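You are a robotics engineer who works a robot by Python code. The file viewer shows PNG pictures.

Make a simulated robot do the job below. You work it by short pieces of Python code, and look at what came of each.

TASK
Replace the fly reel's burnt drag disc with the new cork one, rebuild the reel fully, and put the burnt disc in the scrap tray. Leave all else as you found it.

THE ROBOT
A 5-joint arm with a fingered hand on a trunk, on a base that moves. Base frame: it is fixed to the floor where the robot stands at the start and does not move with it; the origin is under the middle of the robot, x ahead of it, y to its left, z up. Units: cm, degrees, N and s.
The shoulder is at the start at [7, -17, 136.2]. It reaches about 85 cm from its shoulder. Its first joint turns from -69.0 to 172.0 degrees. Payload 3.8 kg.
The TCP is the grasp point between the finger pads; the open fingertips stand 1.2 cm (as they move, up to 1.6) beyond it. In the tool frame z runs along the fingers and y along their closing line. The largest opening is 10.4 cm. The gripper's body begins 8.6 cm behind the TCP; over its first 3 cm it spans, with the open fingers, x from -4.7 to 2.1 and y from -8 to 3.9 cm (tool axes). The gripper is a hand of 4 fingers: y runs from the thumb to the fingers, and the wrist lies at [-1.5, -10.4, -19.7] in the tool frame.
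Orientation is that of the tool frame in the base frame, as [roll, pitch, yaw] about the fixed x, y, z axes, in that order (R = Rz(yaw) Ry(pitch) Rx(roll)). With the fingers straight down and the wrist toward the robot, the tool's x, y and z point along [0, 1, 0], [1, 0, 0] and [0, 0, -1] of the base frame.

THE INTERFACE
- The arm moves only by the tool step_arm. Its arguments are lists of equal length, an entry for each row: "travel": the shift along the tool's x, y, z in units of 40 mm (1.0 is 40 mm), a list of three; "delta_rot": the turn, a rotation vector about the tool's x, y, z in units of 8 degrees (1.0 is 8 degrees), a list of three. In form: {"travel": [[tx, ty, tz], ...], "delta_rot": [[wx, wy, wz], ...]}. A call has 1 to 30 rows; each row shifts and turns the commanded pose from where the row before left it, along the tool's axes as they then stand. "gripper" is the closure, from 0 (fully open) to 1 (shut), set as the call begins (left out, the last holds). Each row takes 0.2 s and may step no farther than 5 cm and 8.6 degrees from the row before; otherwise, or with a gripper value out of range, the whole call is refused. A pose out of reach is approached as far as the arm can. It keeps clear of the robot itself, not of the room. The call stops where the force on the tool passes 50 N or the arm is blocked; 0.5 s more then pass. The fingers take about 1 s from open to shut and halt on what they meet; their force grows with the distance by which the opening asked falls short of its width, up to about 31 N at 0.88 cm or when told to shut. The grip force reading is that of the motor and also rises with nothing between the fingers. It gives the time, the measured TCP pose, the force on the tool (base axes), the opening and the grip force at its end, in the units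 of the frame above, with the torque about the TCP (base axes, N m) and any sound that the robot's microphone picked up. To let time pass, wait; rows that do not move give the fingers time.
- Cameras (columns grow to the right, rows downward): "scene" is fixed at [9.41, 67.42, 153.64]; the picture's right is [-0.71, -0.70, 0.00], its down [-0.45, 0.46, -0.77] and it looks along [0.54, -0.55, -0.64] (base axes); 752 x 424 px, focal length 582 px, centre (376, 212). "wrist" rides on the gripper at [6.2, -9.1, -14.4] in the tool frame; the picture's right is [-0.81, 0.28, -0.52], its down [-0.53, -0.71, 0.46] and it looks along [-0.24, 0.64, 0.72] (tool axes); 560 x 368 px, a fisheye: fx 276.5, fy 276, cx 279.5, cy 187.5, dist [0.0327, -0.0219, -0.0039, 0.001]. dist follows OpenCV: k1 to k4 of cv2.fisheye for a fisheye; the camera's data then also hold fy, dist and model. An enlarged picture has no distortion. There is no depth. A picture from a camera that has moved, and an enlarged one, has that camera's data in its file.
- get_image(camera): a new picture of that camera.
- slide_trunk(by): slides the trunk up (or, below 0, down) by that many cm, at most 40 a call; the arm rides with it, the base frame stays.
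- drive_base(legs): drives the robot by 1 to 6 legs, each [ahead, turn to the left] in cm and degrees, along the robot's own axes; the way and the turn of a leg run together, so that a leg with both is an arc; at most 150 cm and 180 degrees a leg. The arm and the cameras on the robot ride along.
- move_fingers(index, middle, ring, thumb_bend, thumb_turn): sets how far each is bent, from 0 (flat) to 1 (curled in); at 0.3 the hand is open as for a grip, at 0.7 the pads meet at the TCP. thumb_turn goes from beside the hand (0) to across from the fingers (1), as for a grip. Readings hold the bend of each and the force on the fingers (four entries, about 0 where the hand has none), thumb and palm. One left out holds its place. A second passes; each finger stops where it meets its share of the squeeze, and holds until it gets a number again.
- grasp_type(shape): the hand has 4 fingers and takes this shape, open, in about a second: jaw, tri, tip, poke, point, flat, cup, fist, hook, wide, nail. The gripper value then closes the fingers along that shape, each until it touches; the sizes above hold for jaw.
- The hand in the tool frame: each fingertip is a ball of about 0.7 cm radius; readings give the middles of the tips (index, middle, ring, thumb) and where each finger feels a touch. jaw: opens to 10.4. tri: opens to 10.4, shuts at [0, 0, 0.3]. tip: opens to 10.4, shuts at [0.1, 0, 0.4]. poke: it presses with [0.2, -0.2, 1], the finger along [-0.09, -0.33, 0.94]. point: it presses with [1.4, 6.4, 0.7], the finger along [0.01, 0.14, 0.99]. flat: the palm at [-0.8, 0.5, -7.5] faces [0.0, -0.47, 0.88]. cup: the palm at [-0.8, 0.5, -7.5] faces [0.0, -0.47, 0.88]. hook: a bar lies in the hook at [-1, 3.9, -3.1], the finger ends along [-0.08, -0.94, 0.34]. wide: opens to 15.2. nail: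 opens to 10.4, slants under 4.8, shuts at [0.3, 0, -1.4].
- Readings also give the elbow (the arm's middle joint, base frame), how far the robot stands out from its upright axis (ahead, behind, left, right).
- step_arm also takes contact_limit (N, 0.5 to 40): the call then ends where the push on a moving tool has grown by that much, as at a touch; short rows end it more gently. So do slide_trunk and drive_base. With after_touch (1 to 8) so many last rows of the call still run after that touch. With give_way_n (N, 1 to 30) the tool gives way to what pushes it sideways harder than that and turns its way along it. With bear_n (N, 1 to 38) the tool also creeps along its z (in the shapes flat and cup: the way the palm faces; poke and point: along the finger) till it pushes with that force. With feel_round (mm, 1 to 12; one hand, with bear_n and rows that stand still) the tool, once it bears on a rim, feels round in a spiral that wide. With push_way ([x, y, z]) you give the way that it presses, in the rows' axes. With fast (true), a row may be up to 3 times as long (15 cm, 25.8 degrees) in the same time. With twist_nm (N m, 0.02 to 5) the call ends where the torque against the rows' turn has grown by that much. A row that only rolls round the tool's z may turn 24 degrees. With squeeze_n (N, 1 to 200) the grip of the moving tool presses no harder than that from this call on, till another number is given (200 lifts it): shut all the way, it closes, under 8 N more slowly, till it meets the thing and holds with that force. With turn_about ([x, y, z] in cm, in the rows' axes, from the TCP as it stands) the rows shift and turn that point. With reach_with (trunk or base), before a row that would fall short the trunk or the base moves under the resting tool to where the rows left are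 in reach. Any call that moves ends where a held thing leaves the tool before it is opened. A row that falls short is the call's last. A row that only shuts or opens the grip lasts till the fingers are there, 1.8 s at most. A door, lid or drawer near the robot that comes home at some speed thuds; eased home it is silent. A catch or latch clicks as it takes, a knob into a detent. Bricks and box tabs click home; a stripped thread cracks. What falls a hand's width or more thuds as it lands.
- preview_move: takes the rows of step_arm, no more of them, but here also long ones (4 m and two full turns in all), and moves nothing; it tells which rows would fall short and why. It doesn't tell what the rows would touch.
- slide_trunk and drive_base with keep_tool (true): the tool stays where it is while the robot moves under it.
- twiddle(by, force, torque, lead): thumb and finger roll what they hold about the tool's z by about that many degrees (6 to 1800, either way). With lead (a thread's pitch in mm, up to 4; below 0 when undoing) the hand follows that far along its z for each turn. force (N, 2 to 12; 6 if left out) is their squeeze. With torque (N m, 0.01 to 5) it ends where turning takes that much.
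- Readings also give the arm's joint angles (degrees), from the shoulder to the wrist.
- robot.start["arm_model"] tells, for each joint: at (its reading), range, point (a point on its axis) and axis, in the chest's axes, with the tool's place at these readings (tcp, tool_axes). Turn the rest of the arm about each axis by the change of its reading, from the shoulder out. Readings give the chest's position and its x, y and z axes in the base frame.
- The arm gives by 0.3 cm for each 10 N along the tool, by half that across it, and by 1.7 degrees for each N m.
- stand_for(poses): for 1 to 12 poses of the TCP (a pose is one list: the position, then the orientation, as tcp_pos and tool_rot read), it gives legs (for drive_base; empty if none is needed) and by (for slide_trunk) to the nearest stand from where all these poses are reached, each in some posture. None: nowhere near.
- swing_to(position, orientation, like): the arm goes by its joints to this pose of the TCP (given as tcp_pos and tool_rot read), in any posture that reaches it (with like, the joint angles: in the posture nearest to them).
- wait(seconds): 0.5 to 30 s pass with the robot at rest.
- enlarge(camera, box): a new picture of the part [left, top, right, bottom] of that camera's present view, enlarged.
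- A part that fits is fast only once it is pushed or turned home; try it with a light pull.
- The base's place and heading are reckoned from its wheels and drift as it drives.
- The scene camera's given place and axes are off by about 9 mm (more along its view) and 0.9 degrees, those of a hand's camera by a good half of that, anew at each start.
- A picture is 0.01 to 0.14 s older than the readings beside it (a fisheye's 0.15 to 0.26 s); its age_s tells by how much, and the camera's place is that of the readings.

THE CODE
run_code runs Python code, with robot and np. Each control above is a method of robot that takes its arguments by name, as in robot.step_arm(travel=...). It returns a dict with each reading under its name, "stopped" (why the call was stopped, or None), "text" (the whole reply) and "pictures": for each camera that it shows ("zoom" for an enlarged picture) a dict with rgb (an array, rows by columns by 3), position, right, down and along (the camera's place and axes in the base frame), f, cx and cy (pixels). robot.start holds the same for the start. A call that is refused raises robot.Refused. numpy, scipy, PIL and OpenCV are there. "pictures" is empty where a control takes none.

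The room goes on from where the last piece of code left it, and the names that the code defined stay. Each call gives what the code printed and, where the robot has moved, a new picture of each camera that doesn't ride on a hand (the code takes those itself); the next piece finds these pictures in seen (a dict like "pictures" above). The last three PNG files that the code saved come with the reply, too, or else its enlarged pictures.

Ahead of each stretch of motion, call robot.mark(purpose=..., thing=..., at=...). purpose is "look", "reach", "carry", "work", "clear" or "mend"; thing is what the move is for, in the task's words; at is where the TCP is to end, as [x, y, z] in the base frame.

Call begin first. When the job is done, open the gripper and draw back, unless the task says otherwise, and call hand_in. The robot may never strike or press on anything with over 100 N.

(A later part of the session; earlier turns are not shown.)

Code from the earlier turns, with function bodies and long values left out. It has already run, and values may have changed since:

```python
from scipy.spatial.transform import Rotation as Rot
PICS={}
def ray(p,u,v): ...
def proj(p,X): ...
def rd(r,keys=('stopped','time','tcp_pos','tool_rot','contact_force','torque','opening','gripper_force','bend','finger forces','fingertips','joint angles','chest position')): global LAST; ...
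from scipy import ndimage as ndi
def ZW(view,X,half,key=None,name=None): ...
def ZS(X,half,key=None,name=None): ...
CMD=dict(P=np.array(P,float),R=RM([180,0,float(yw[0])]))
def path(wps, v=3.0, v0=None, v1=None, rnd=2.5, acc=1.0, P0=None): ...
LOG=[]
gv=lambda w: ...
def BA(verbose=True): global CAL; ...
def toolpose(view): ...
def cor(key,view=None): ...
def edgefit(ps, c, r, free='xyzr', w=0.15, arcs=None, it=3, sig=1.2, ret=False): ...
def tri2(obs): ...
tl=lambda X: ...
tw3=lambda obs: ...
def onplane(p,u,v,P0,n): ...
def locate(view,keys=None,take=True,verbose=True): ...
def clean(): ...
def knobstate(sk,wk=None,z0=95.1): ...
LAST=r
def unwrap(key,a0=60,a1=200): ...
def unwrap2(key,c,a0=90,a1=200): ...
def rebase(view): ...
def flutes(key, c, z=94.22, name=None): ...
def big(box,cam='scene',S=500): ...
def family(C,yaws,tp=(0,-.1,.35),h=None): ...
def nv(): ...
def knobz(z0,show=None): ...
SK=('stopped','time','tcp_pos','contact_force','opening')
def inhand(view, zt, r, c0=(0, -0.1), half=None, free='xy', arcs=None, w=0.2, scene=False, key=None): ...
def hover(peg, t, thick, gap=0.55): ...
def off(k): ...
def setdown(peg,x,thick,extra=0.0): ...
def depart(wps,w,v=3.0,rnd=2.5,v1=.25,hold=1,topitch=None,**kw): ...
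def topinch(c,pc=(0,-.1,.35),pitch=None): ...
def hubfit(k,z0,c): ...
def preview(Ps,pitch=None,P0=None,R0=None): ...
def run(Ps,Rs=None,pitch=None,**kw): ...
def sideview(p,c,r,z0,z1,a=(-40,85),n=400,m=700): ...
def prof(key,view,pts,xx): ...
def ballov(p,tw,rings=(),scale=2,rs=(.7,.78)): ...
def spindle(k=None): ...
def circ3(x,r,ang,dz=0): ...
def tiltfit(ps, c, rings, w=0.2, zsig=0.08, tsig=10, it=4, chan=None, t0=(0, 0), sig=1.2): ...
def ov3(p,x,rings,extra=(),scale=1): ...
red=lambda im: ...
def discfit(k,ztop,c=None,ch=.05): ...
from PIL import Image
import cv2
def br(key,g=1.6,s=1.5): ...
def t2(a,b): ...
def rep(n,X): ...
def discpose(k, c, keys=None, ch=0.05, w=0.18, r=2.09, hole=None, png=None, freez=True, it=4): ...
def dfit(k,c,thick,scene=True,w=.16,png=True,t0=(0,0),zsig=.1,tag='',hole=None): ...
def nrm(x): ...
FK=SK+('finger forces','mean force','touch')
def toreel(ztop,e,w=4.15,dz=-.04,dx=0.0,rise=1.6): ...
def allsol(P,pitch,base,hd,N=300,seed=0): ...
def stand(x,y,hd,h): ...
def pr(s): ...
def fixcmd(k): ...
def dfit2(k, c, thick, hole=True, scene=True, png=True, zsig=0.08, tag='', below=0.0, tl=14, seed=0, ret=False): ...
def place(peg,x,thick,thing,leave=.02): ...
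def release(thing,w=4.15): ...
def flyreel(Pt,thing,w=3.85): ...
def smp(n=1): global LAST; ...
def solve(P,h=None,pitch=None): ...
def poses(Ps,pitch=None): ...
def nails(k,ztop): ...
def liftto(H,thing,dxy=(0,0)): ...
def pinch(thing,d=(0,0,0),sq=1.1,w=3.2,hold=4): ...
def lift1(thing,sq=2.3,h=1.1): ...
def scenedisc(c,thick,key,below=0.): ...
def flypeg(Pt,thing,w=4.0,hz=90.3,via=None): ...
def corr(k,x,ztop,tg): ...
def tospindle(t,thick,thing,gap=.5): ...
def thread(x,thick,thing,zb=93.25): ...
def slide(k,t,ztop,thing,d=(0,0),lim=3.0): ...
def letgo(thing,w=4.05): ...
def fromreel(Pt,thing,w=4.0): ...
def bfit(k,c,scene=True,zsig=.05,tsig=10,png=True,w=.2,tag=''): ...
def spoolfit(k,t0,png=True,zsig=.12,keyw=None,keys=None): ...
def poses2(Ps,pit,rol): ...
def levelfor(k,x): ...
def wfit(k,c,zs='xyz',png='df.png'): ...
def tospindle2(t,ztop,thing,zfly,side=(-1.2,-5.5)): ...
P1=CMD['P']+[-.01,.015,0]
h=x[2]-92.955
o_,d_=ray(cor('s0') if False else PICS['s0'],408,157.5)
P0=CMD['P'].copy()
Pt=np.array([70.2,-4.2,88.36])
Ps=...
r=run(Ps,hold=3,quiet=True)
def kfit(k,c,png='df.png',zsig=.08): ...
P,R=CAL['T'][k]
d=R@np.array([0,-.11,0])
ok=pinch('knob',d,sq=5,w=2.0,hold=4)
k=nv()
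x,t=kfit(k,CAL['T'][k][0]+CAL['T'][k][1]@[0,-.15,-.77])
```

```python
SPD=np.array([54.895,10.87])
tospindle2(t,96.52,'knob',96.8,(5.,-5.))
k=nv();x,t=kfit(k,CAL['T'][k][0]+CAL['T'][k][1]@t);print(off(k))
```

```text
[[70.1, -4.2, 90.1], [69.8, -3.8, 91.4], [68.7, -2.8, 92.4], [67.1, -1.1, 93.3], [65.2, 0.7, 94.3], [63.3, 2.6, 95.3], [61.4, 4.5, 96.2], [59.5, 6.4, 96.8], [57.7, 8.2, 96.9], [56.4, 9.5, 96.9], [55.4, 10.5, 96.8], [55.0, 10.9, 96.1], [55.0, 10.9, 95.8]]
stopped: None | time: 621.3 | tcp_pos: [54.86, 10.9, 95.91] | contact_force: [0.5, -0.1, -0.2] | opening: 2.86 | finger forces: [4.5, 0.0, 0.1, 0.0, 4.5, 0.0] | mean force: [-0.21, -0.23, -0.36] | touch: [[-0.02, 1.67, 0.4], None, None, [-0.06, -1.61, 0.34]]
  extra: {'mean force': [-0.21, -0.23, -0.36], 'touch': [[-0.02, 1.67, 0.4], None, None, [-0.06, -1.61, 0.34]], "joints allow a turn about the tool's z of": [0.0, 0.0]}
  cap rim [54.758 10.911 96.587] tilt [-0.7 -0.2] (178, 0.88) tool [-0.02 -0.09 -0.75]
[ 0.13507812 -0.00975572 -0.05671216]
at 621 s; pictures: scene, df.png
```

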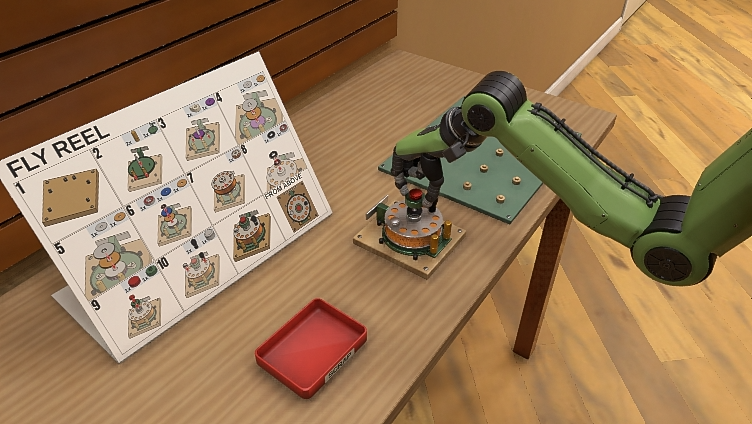

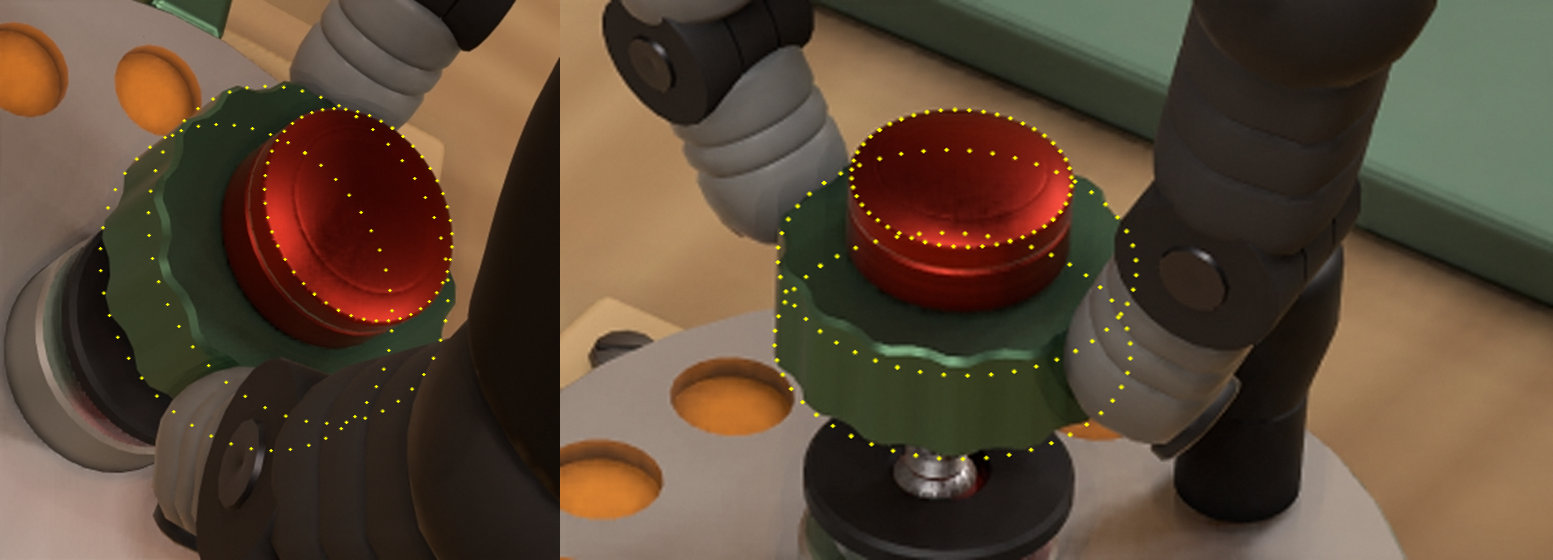

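```python
xb=x[:3]-nrm(x)*1.8;d=np.r_[SPD-xb[:2],-.3];P0=CMD['P'].copy();print(d)
robot.mark(purpose='carry',thing='knob',at=(P0+d-[0,0,.76]).tolist())
r=run([P0+d*[.7,.7,.4],P0+d],hold=3,quiet=True);rd(r,FK)
k=nv();x,t=kfit(k,CAL['T'][k][0]+CAL['T'][k][1]@t);print(off(k),x[:3]-nrm(x)*1.8)
```

```text
[ 0.13021435 -0.01885238 -0.3       ]
stopped: None | time: 622.4 | tcp_pos: [55.04, 11.04, 95.62] | contact_force: [0.5, 0.1, 0.4] | opening: 2.86 | finger forces: [4.6, 0.0, 0.0, 0.2, 4.6, 0.0] | mean force: [0.11, -0.17, -0.22] | touch: [[0.06, 1.77, 0.51], None, None, [-0.11, -1.63, 0.3]]
  extra: {'mean force': [0.11, -0.17, -0.22], 'touch': [[0.06, 1.77, 0.51], None, None, [-0.11, -1.63, 0.3]], "joints allow a turn about the tool's z of": [0.0, 0.0]}
  cap rim [54.976 10.908 96.291] tilt [-0.7 -0.3] (179, 0.88) tool [-0.02 -0.09 -0.74]
[ 0.04906312 -0.02934563 -0.06851908] [54.98642975 10.88528702 94.49117352]
at 622 s; pictures: scene, df.png
```

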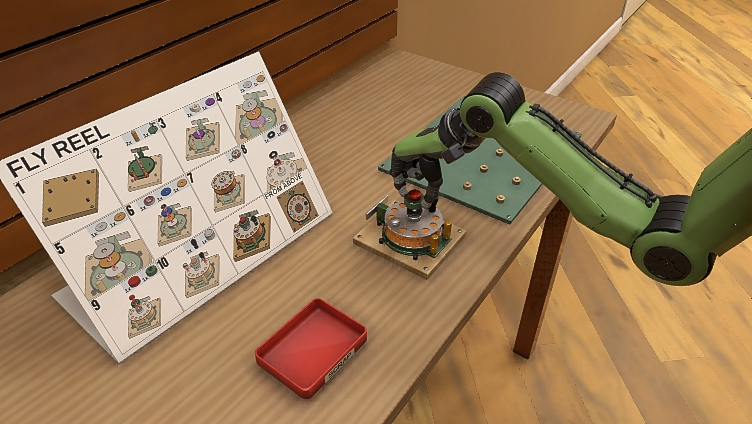

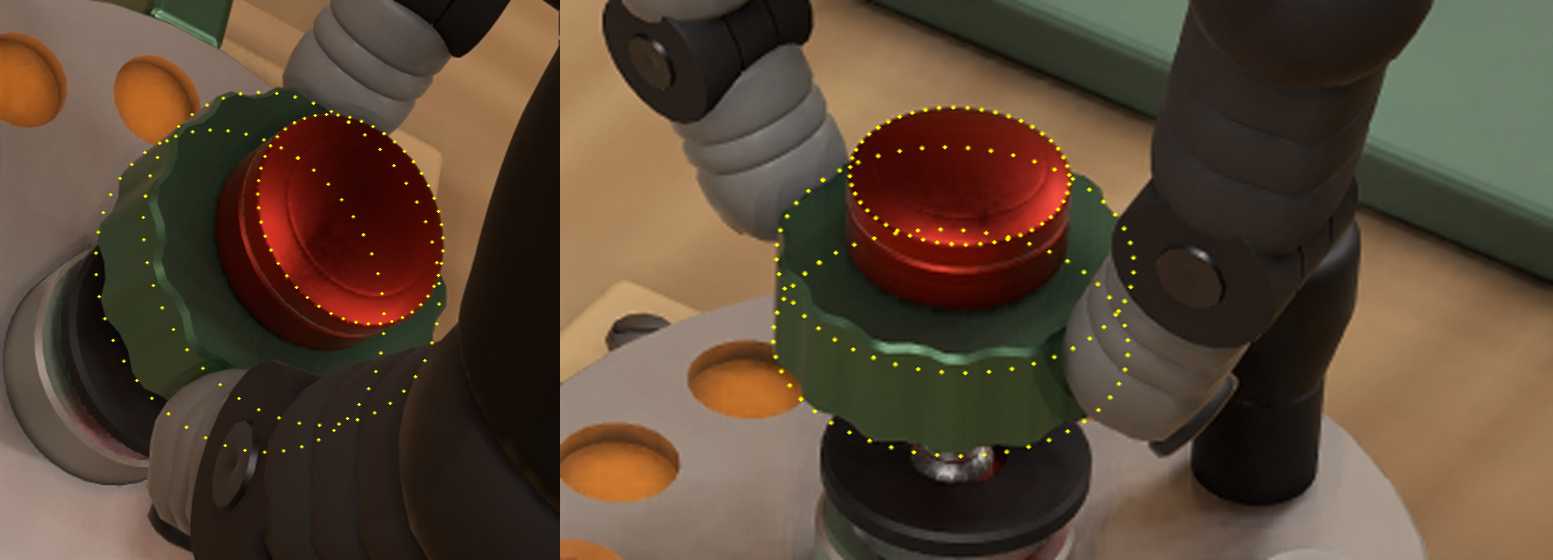

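```python
P1=CMD['P']+[-.065,-.01,0];h=x[2]-95.45
robot.mark(purpose='carry',thing='knob',at=(P1-[0,0,h]).tolist())
r=run([P1-[0,0,h*f] for f in(.05,.15,.3,.5,.7,.88,1.)],hold=3,quiet=True,contact_limit=2.5);rd(r,FK+('torque',))
k=nv();x,t=kfit(k,CAL['T'][k][0]+CAL['T'][k][1]@t);print(off(k),x[:3]-nrm(x)*1.8)
```

```text
stopped: None | time: 624.6 | tcp_pos: [55.1, 10.89, 94.63] | contact_force: [-0.7, 0.9, -0.5] | opening: 2.81 | finger forces: [4.3, 0.1, 0.1, 0.0, 4.7, 0.0] | mean force: [-0.86, 0.68, 0.11] | touch: [[0.02, 1.58, 0.33], None, None, [-0.14, -1.65, 0.29]] | torque: [-0.01, 0.03, 0.03]
  extra: {'mean force': [-0.86, 0.68, 0.11], 'touch': [[0.02, 1.58, 0.33], None, None, [-0.14, -1.65, 0.29]], "joints allow a turn about the tool's z of": [0.0, 0.0]}
  cap rim [54.888 10.926 95.525] tilt [-0.3  0.3] (177, 0.87) tool [ 0.02 -0.13 -0.77]
[ 0.02743387 -0.01632061 -0.11454753] [54.87778994 10.91522446 93.72506121]
at 625 s; pictures: scene, df.png
```

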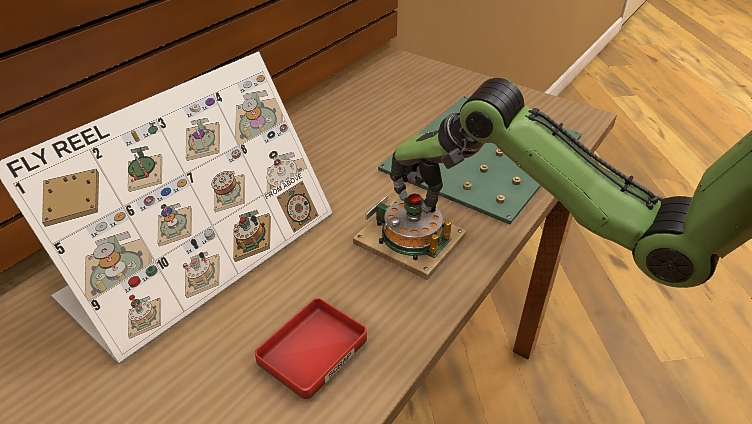

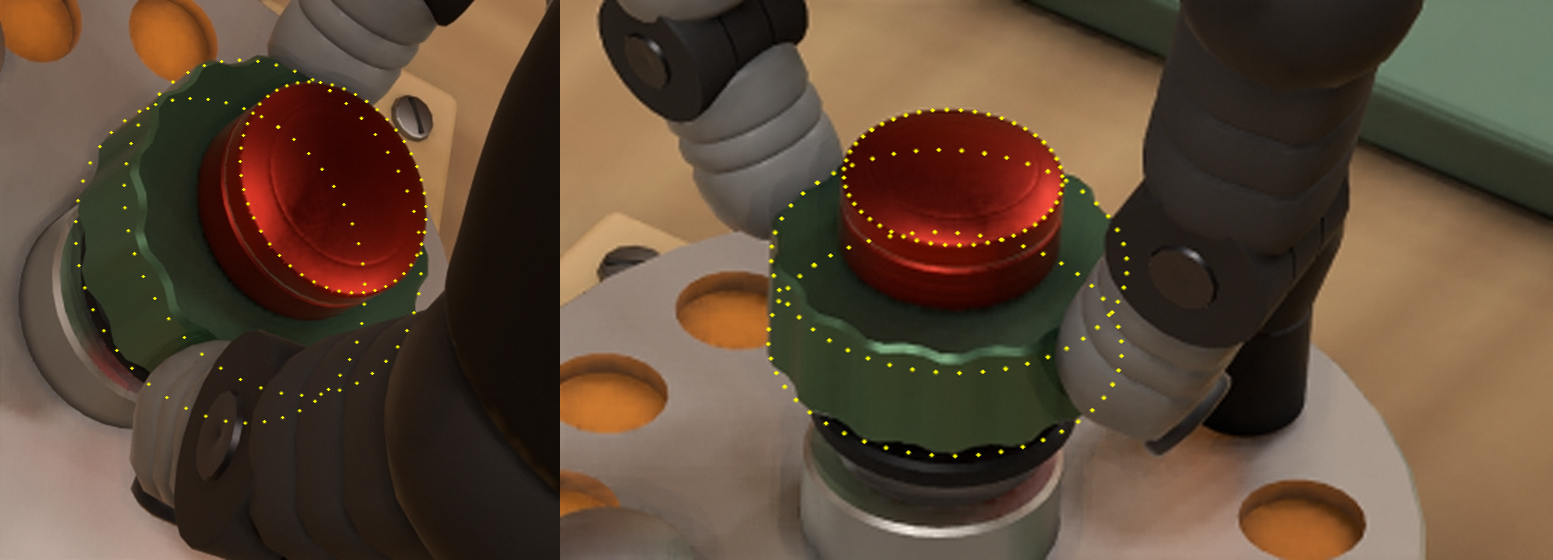

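```python
robot.mark(purpose='work',thing='knob',at=(CMD['P']-[0,0,.1]).tolist())
r=run([CMD['P']+[-.02,.02,-.08]],hold=1,quiet=True);rd(r,FK)
try:
    r=robot.twiddle(by=360,force=5,torque=.12,lead=1.0)
except robot.Refused as e:
    print('refused',e);r=robot.twiddle(by=360,force=5,torque=.12)
print(r['text'])
k=nv();x,t=kfit(k,[54.89,10.9,95.45]);print(off(k))
```

```text
stopped: None | time: 625.1 | tcp_pos: [55.09, 10.89, 94.6] | contact_force: [-1.1, -0.3, 1.2] | opening: 2.81 | finger forces: [4.3, 0.0, 0.1, 0.1, 4.9, 0.0] | touch: [[-0.06, 1.6, 0.38], None, None, [-0.04, -1.76, 0.27]]
  extra: {'touch': [[-0.06, 1.6, 0.38], None, None, [-0.04, -1.76, 0.27]], "joints allow a turn about the tool's z of": [0.0, 0.0]}
time: 647.5
tcp_pos: [54.95, 10.97, 94.55]
tool_rot: [179.8, -0.1, 93.9]
contact_force: [0.7, -0.3, 0.0]
torque: [0.0, -0.03, -0.03]
opening: 3.06
gripper_force: 0.0
shape: tip
bend: [0.57, 0.95, 0.96, 0.63, 1.0]
finger forces: [0.1, 0.0, 0.0, 0.1, 0.1, 0.0]
fingertips: [[0.89, 2.26, 0.42], [-0.93, -0.33, -4.96], [-2.58, -0.63, -5.66], [-1.02, -2.28, 0.28]]
joint angles: [13.3, 5.2, 0.0, 104.0, 0.0, -80.4, 8.7]
elbow: [18.77, 2.85, 103.91]
trunk travel left (down, up): [-81.4, 12.6]
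robot x, y, heading: [-2.86, 18.72, 12.0]
stands out: [59.8, 27.2, 30.9, 30.9]
chest position: [-2.69, 18.72, 136.17]
chest axes: [[0.978, 0.2088, 0.0], [-0.2088, 0.978, 0.0002], [0.0001, -0.0001, 1.0]]
fingers rolled: 361.0
strokes: 11
  cap rim [54.892 10.935 95.388] tilt [-0.3  0.2] (179, 0.8) tool [-0.   -0.16 -0.82]
[-0.02432054 -0.03000696 -0.00260398]
at 648 s; pictures: scene, df.png
```

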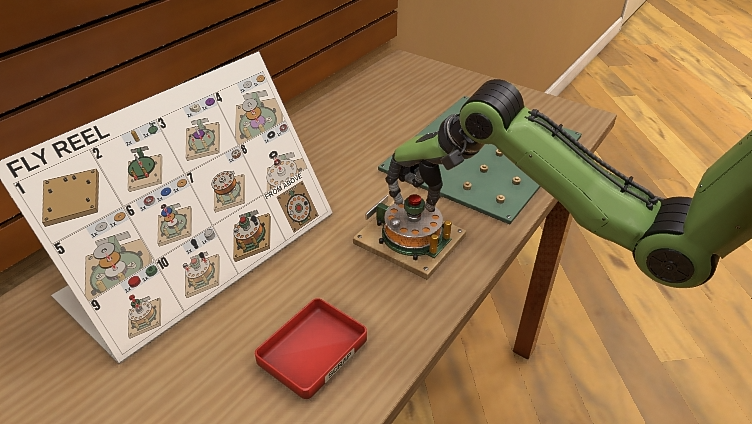

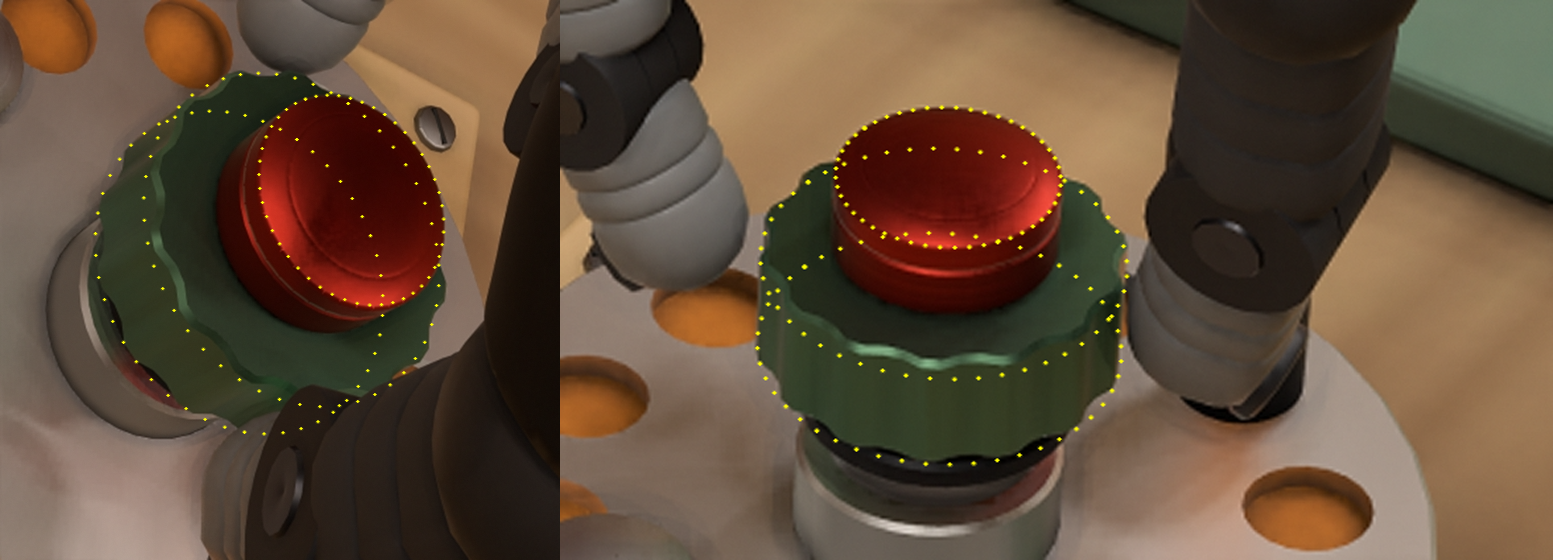

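```python
robot.mark(purpose='work',thing='knob',at=(CAL['T'][k][0]-[0,0,.27]).tolist())
r=robot.twiddle(by=1200,force=6,torque=.12,lead=1.0)
print('\n'.join(l for l in r['text'].split('\n') if not l.startswith(('chest','elbow','stands','trunk','robot x','bend','joint'))))
k=nv();x,t=kfit(k,[54.89,10.9,95.15]);print(off(k))
```

```text
time: 728.2
tcp_pos: [54.93, 11.38, 94.26]
tool_rot: [179.6, 1.2, 96.7]
contact_force: [0.0, -0.1, 0.0]
torque: [-0.01, -0.02, -0.01]
opening: 5.16
gripper_force: 0.0
shape: tip
finger forces: [0.1, 0.0, 0.0, 0.1, 0.1, 0.1]
fingertips: [[0.05, 3.36, 0.4], [-0.85, -0.36, -4.79], [-2.49, -0.61, -5.65], [0.01, -3.39, 0.36]]
fingers rolled: 965.0
strokes: 24
stopped: it turns too hard, or the strokes slip, at about 0.04 N m
  cap rim [54.833 10.822 95.104] tilt [-0.3  0.2] (167, 0.78) tool [-0.5  -0.21 -0.84]
[ 0.03720658 -0.40323501  0.30698391]
at 728 s; pictures: scene, df.png
```

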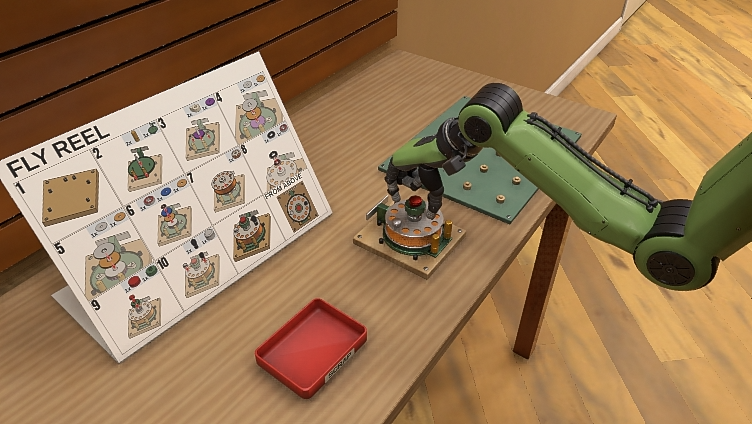

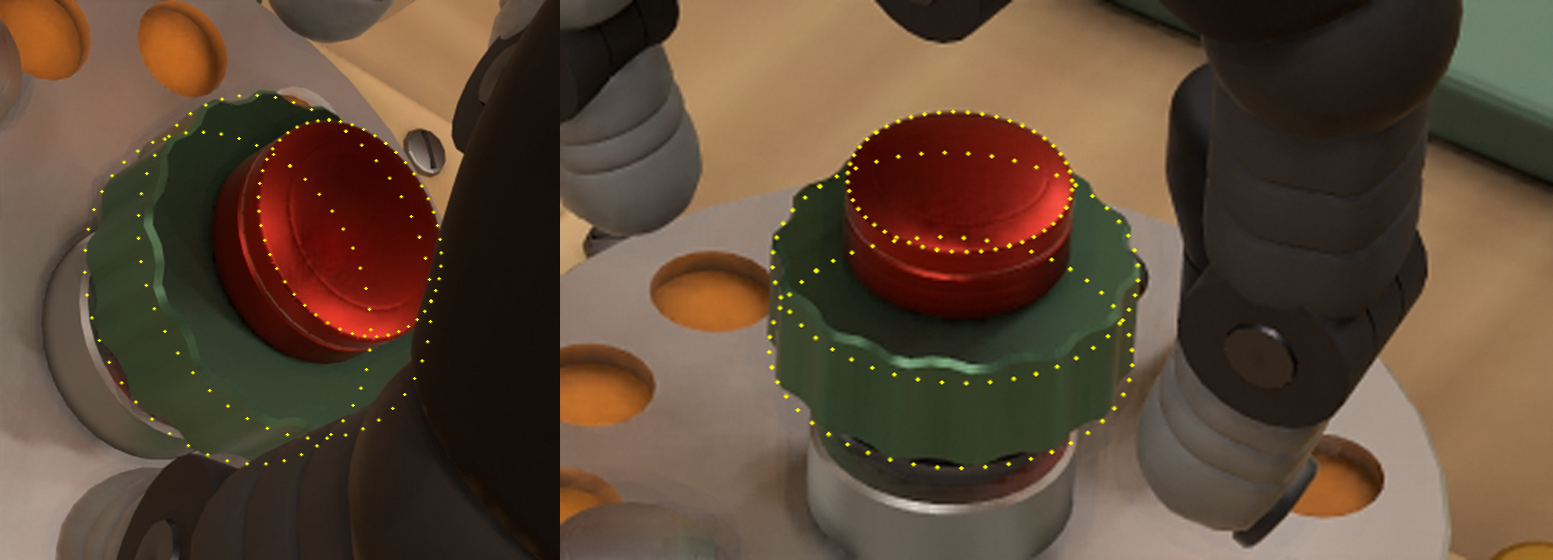

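```python
ZS([54.85,10.9,92],7,'s'+k+'big','a.png')
Image.fromarray(cv2.resize(PICS[k]['rgb'],None,fx=2,fy=2,interpolation=cv2.INTER_CUBIC)).save('w.png')
for i in range(24,32): print(i,LOG[i][2]['tcp_pos'],LOG[i][2]['tool_rot'],LOG[i][2]['torque'],LOG[i][2]['contact_force'],LOG[i][2]['finger forces'],LOG[i][2]['stopped'])
print(LAST['joint angles'],r['joint angles'])
for P_,R_,q_,e_ in family([54.85,10.85,93.68],[64,74,84,94,104,114,124,134]): print(P_.round(2),Rot.from_matrix(R_).as_euler('xyz',degrees=True).round(1),q_.round(1),round(e_,3))
```

```text
24 [54.87, 10.68, 93.81] [179.9, 0.0, 94.0] [0.0, 0.0, 0.03] [0.4, 0.2, 0.1] [0.0, 0.0, 0.1, 0.0, 0.0, 0.0] None
25 [54.94, 10.78, 93.94] [180.0, 0.0, 93.9] [-0.05, 0.03, -0.05] [-3.1, -1.6, -0.6] [19.2, 0.0, 0.0, 0.0, 21.2, 0.0] None
26 [54.9, 10.95, 93.95] [180.0, 11.8, 111.9] [0.08, -0.05, -0.06] [-1.9, 1.5, 0.2] [18.9, 0.1, 0.1, 0.0, 20.2, 0.0] None
27 [54.88, 11.04, 94.43] [-179.9, 11.8, 112.0] [0.07, 0.0, 0.01] [-0.2, 0.6, -3.6] [8.7, 0.0, 0.0, 0.0, 8.5, 0.0] None
28 [54.89, 10.94, 94.03] [-179.9, 11.9, 112.0] [0.0, -0.01, 0.02] [-1.3, 0.2, -1.7] [8.7, 0.1, 0.0, 0.0, 9.0, 0.1] None
29 [54.99, 10.85, 94.04] [-180.0, 0.1, 94.3] [0.0, 0.0, -0.02] [0.1, -0.2, 0.4] [0.0, 0.1, 0.1, 0.0, 0.0, 0.0] None
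30 [55.01, 10.74, 94.47] [-179.9, 0.3, 94.1] [-0.01, 0.01, -0.03] [0.5, -0.1, 0.2] [0.1, 0.1, 0.0, 0.0, 0.1, 0.1] None
31 [54.87, 10.8, 94.62] [179.6, -0.2, 93.6] [-0.01, -0.03, 0.03] [0.4, 0.4, -0.1] [5.2, 0.0, 0.0, 0.1, 4.7, 0.0] None
[13.3, 5.3, 0.0, 104.2, 0.0, -80.7, 8.7] [13.0, 4.5, 0.0, 103.7, 0.0, -79.5, 5.3]
[54.88 10.68 94.  ] [-180.   -24.3   64. ] [  5.9   8.  107.  -70.3  48.5] 0.0
[54.92 10.74 94.02] [-180.   -14.5   74. ] [  9.8   7.  105.2 -76.2  34.1] 0.0
[54.95 10.8  94.03] [-180.    -6.8   84. ] [ 12.    6.1 103.8 -78.7  21. ] 0.0
[54.95 10.86 94.03] [-180.   -0.   94.] [ 13.1   5.2 103.  -79.5   8.5] 0.0
[54.94 10.91 94.03] [-180.     6.5  104. ] [ 13.3   4.3 102.9 -79.   -3.8] 0.0
[54.91 10.96 94.02] [-180.    13.2  114. ] [ 12.5   3.4 103.6 -77.3 -16. ] 0.0
[54.86 11.01 94.01] [-180.    20.8  124. ] [ 10.7   2.5 104.9 -73.9 -28.6] 0.0
[54.8  11.05 93.98] [-180.    30.1  134. ] [  7.3   1.5 106.8 -67.8 -41.8] 0.0
at 728 s; pictures: a.png, w.png
```

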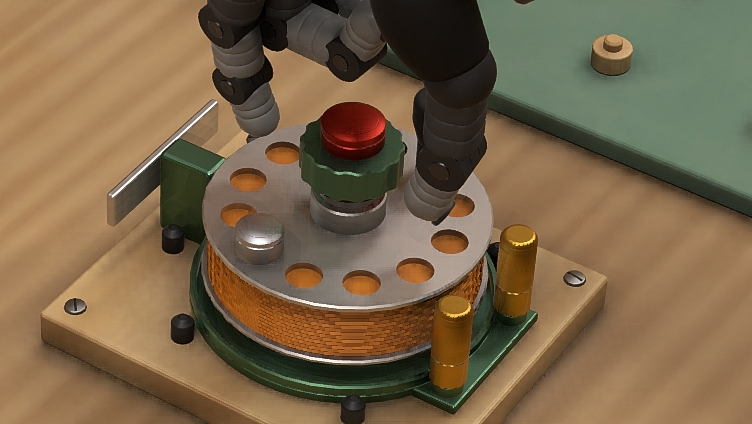

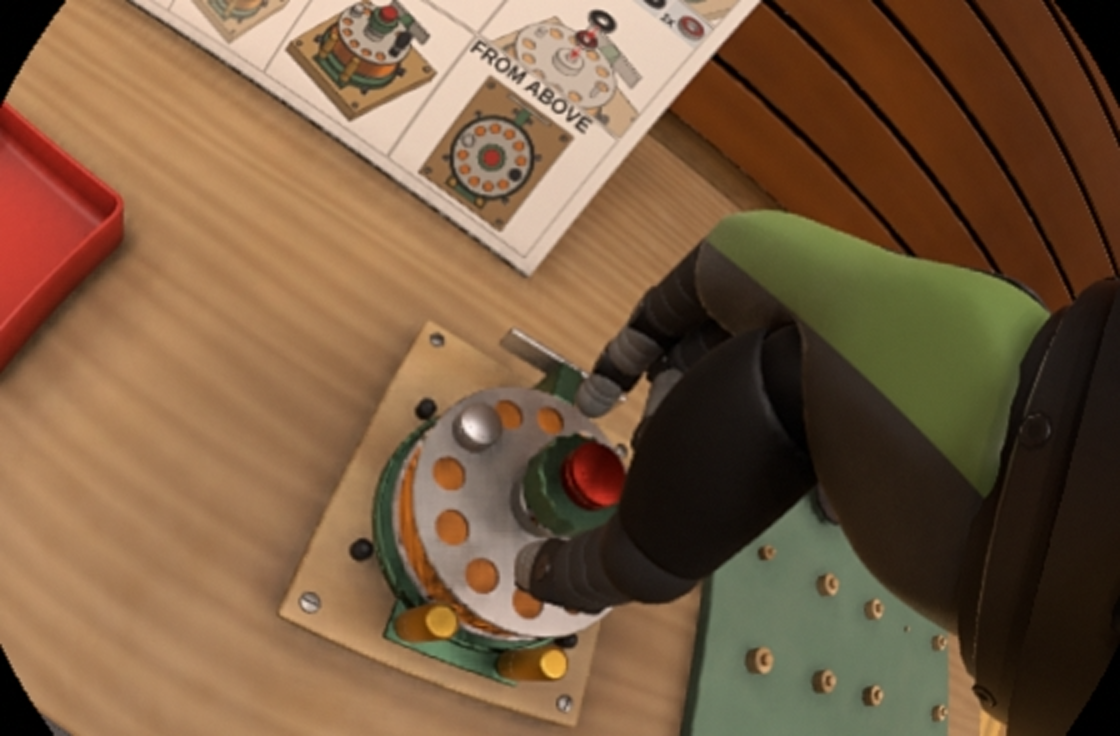

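```python
rebase(k);CMD['P']=CMD['P']+[.03,0,-.05]
C=np.array([54.85,10.83,93.70])
(Pg,Rg,_,_),=family(C,[104],tp=(0,-.1,.37));Pg=Pg+[.03,0,-.05]
P0,R0=CMD['P'].copy(),CMD['R'].copy();dr=Rot.from_matrix(R0.T@Rg).as_rotvec()
fs=(.2,.55,.85,1.)
robot.mark(purpose='reach',thing='knob',at=Pg.tolist())
r=run([P0+(Pg-P0)*f for f in fs],[R0@Rot.from_rotvec(dr*f).as_matrix() for f in fs],hold=3,gripper=gv(4.2),quiet=True);rd(r,FK+('tool_rot','fingertips'))
k=nv();x,t=kfit(k,[54.84,10.83,95.11]);print(off(k))
P,R=CAL['T'][k];print('knob mid in tool',(R.T@(x[:3]-[0,0,1.4]-P)).round(2))
def flute(key,view,c):
    p=cor(key,view) if view else cor(key);im=cv2.GaussianBlur(p['rgb'].astype(np.float32),(0,0),1.)
    b=np.degrees(np.arctan2(*(p['position']-c)[1::-1]));A=np.radians(b+np.arange(-55,55,.5));best=[]
    for ph in np.arange(0,360/14,.5):
        rr=1.62+.05*np.cos(14*(A-np.radians(ph)))
        uv=proj(p,np.c_[c[0]+rr*np.cos(A),c[1]+rr*np.sin(A),np.full(len(A),c[2])])
        best.append(ndi.map_coordinates(im[...,1],uv.T[::-1],order=1).mean())
    return np.argmax(best)*.5,round(max(best)-np.mean(best),1)
ZS([54.85,10.85,94.3],2.6,'sfl0','fl0.png')
```

```text
stopped: None | time: 729.7 | tcp_pos: [54.97, 11.05, 94.11] | contact_force: [-0.1, -0.3, 0.9] | opening: 4.12 | finger forces: [0.0, 0.0, 0.0, 0.0, 0.0, 0.0] | mean force: [-0.15, -0.22, -0.02] | tool_rot: [-179.9, 6.6, 104.3] | fingertips: [[0.04, 2.78, 0.36], [-0.9, -0.38, -4.73], [-2.46, -0.71, -5.58], [-0.06, -2.86, 0.3]]
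  extra: {'mean force': [-0.15, -0.22, -0.02], "joints allow a turn about the tool's z of": [0.0, 0.0]}
  cap rim [54.812 10.831 95.118] tilt [-0.4  0.2] (177, 0.82) tool [-0.22 -0.15 -1.04]
[ 0.03091794 -0.06952634 -0.03731781]
knob mid in tool [-0.06 -0.15  0.35]
at 730 s; pictures: scene, df.png, fl0.png
```

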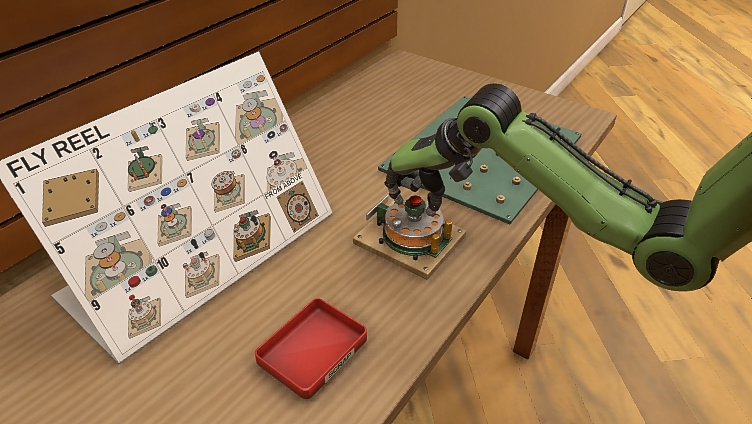

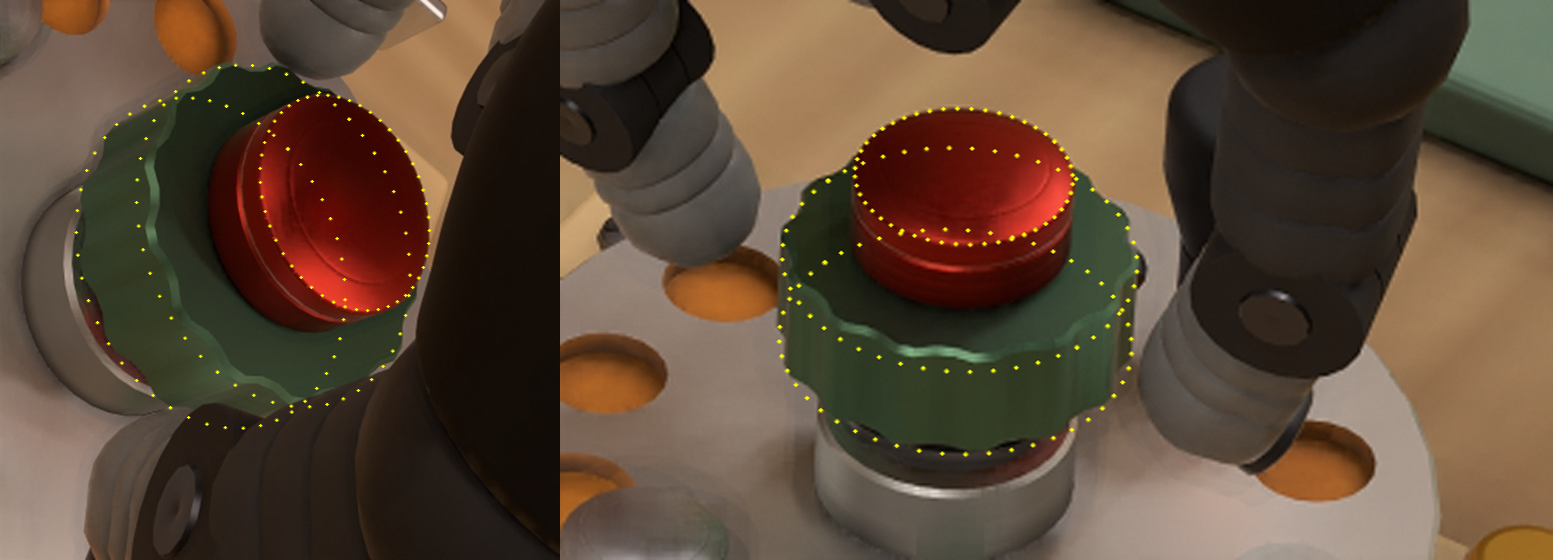

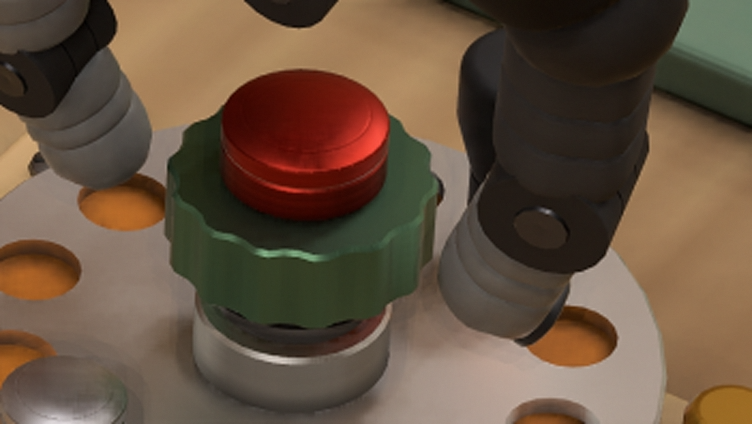

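```python
dP=CMD['P']-family(C,[104],tp=(0,-.1,.37))[0][0]+[-.02,-.03,0]
robot.mark(purpose='work',thing='knob',at=CMD['P'].tolist())
r=run([CMD['P']+[-.02,-.03,0]],[CMD['R']],hold=3,gripper=1.0,squeeze_n=22,quiet=True);rd(r,FK+('torque','fingertips'))
fam=family(C,np.arange(102,77,-2.),tp=(0,-.1,.37))
r=run([f[0]+dP for f in fam],[f[1] for f in fam],twist_nm=.28,quiet=True);rd(r,FK+('torque','tool_rot','fingertips'))
print([l for l in r['text'].split('\n') if 'stop' in l or 'sound' in l or 'heard' in l])
ZS([54.85,10.85,94.3],2.6,'sfl1','fl1.png');ZS([54.85,10.9,92],7,'sbig1','a.png')
```

```text
stopped: None | time: 731.8 | tcp_pos: [54.95, 11.11, 94.02] | contact_force: [1.2, 0.8, 0.0] | opening: 2.38 | finger forces: [21.7, 0.0, 0.0, 0.0, 20.6, 0.1] | mean force: [0.83, -0.4, 0.04] | touch: [[0.07, 1.63, 0.43], None, None, [-0.25, -1.7, 0.3]] | torque: [0.03, 0.02, 0.15] | fingertips: [[0.03, 1.97, 0.39], [-0.93, -0.26, -5.83], [-2.53, -0.54, -6.39], [-0.32, -2.22, 0.29]]
  extra: {'mean force': [0.83, -0.4, 0.04], 'touch': [[0.07, 1.63, 0.43], None, None, [-0.25, -1.7, 0.3]], "joints allow a turn about the tool's z of": [0.0, 0.0]}
stopped: None | time: 734.9 | tcp_pos: [54.88, 10.94, 94.1] | contact_force: [-1.9, -0.8, -0.1] | opening: 2.35 | finger forces: [20.9, 0.0, 0.0, 0.0, 22.2, 0.0] | touch: [[0.09, 1.57, 0.43], None, None, [-0.01, -1.73, 0.3]] | torque: [-0.06, 0.02, 0.26] | tool_rot: [179.8, -11.2, 78.4] | fingertips: [[0.09, 1.89, 0.4], [-0.93, -0.26, -5.83], [-2.52, -0.33, -6.54], [-0.07, -2.19, 0.31]]
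  extra: {'touch': [[0.09, 1.57, 0.43], None, None, [-0.01, -1.73, 0.3]], "joints allow a turn about the tool's z of": [0.0, 0.0]}
[]
at 735 s; pictures: scene, fl1.png, a.png
```

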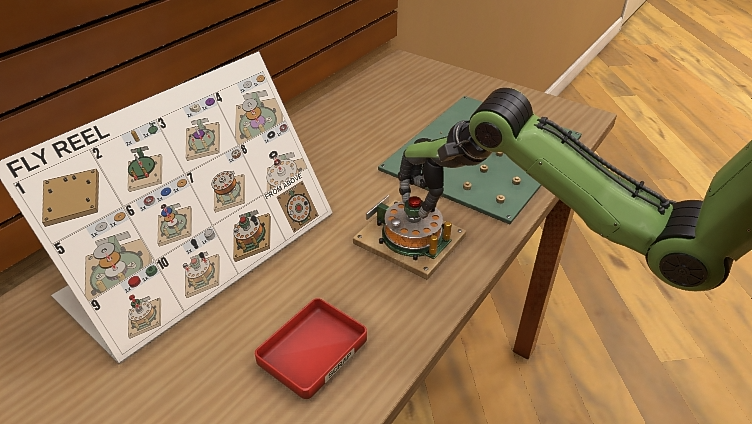

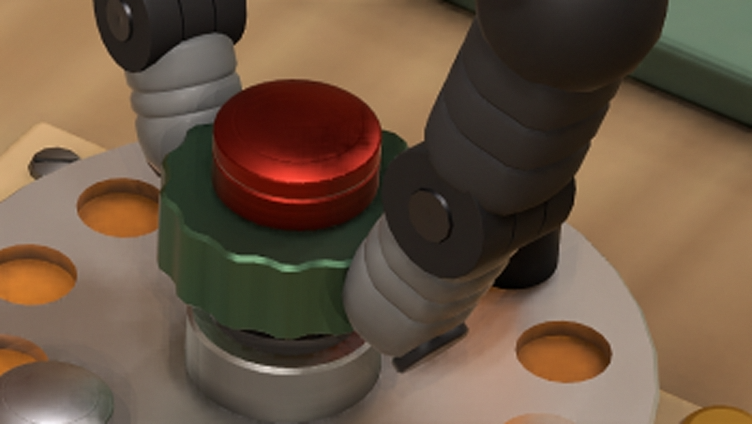

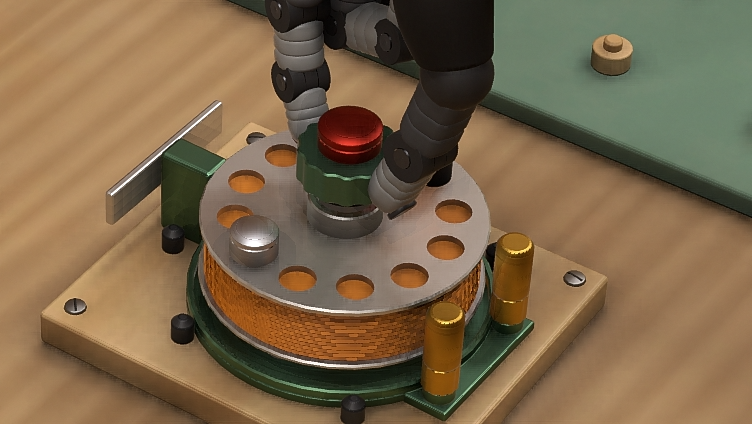

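```python
kp=k;k=nv();x,t=kfit(k,[54.86,10.92,95.1]);print(off(k))
def rect(p,c,half=1.9,n=560):
    g=np.linspace(-half,half,n);X,Y=np.meshgrid(g,-g)
    uv=proj(p,np.c_[c[0]+X.ravel(),c[1]+Y.ravel(),np.full(n*n,c[2])]).astype(np.float32)
    return cv2.remap(p['rgb'],uv[:,0].reshape(n,n),uv[:,1].reshape(n,n),cv2.INTER_CUBIC)
def enh(i):
    g=np.log(i.astype(np.float32).sum(2)+20);g=cv2.GaussianBlur(g,(0,0),1.5)-cv2.GaussianBlur(g,(0,0),12);return np.repeat(np.clip(128+g*1200,0,255).astype(np.uint8)[...,None],3,2)
a=rect(cor(kp+'_k',kp),[54.812,10.831,95.15]);b=rect(cor(k+'_k',k),x[:3]+[0,0,.03])
a2=rect(cor(kp+'_k',kp),[54.812,10.831,94.3]);b2=rect(cor(k+'_k',k),x[:3]-[0,0,.81])
Image.fromarray(np.vstack([np.hstack([a,enh(a),a2]),np.hstack([b,enh(b),b2])])).save('a.png')
```

```text
cap rim [54.812 10.986 95.05 ] tilt [-0.3  0. ] (179, 0.8) tool [ 0.27 -0.11 -0.91]
[ 0.03702694 -0.17025415 -0.09388604]
at 735 s; pictures: df.png, a.png
```

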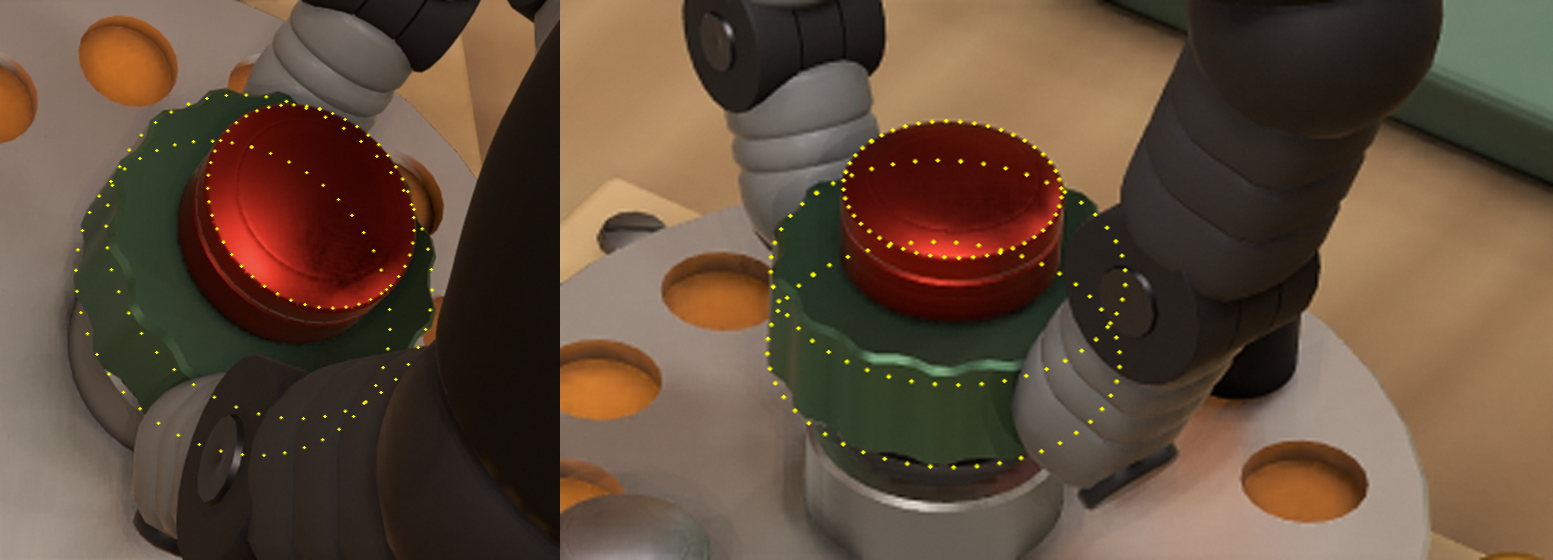

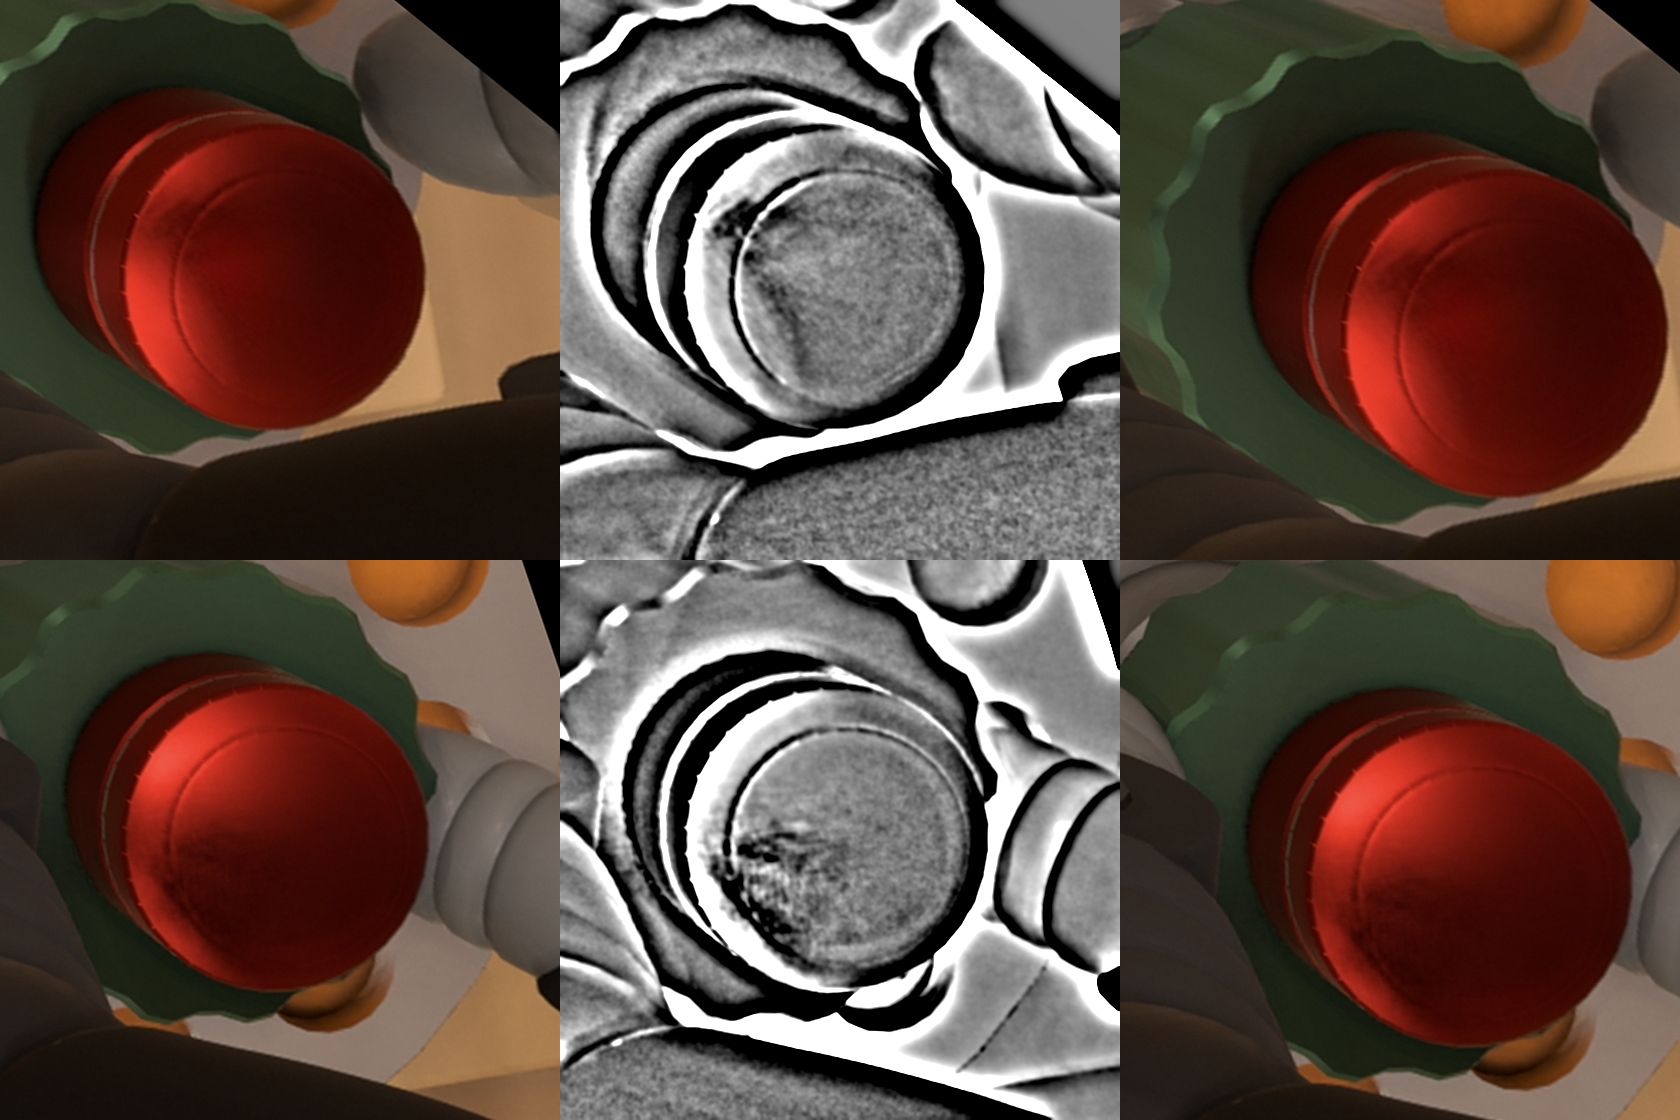

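```python
fam=family(C,np.arange(77,68.9,-1.),tp=(0,-.1,.37))
robot.mark(purpose='work',thing='knob',at=(fam[-1][0]+dP).tolist())
r=run([f[0]+dP for f in fam],[f[1] for f in fam],twist_nm=.11,quiet=True);rd(r,FK+('torque','tool_rot','fingertips'))
r=robot.wait(seconds=.5);print(r['torque'],r['contact_force'],r['tool_rot'])
kp=k;xp=x;k=nv();x,t=kfit(k,[54.82,10.96,95.1]);print(off(k))
b=rect(cor(k+'_k',k),x[:3]+[0,0,.03]);b3=rect(cor(k+'_k',k),x[:3]-[0,0,.81])
Image.fromarray(np.hstack([b2,b3,b])).save('a.png');ZS([54.85,10.9,92],7,'sbig2','b.png')
```

```text
!! stopped in row 9: the torque grew by the amount asked; the commanded pose is now the measured one []
stopped: stopped in row 9: the torque grew by the amount asked; the commanded pose is now the measured one | time: 738.2 | tcp_pos: [54.61, 10.96, 94.02] | contact_force: [-0.1, -3.5, 0.8] | opening: 2.35 | finger forces: [24.6, 0.1, 0.0, 0.0, 23.8, 0.0] | touch: [[0.08, 1.72, 0.37], None, None, [0.06, -1.77, 0.34]] | torque: [-0.05, -0.09, 0.39] | tool_rot: [179.3, -18.2, 71.3] | fingertips: [[0.18, 2.03, 0.44], [-0.93, -0.26, -5.83], [-2.52, -0.33, -6.54], [-0.03, -2.13, 0.16]]
  extra: {'touch': [[0.08, 1.72, 0.37], None, None, [0.06, -1.77, 0.34]], "joints allow a turn about the tool's z of": [0.0, 0.0], 'stopped in row 9': 'the torque grew by the amount asked; the commanded pose is now the measured one'}
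[-0.03, -0.09, 0.4] [0.8, -4.5, 0.7] [179.3, -18.1, 71.3]
  cap rim [54.749 11.072 95.132] tilt [-0.1  0.3] (176, 0.75) tool [ 0.39 -0.06 -1.04]
[ 0.10572696 -0.35507279 -0.02251323]
at 739 s; pictures: scene, df.png, a.png, b.png
```

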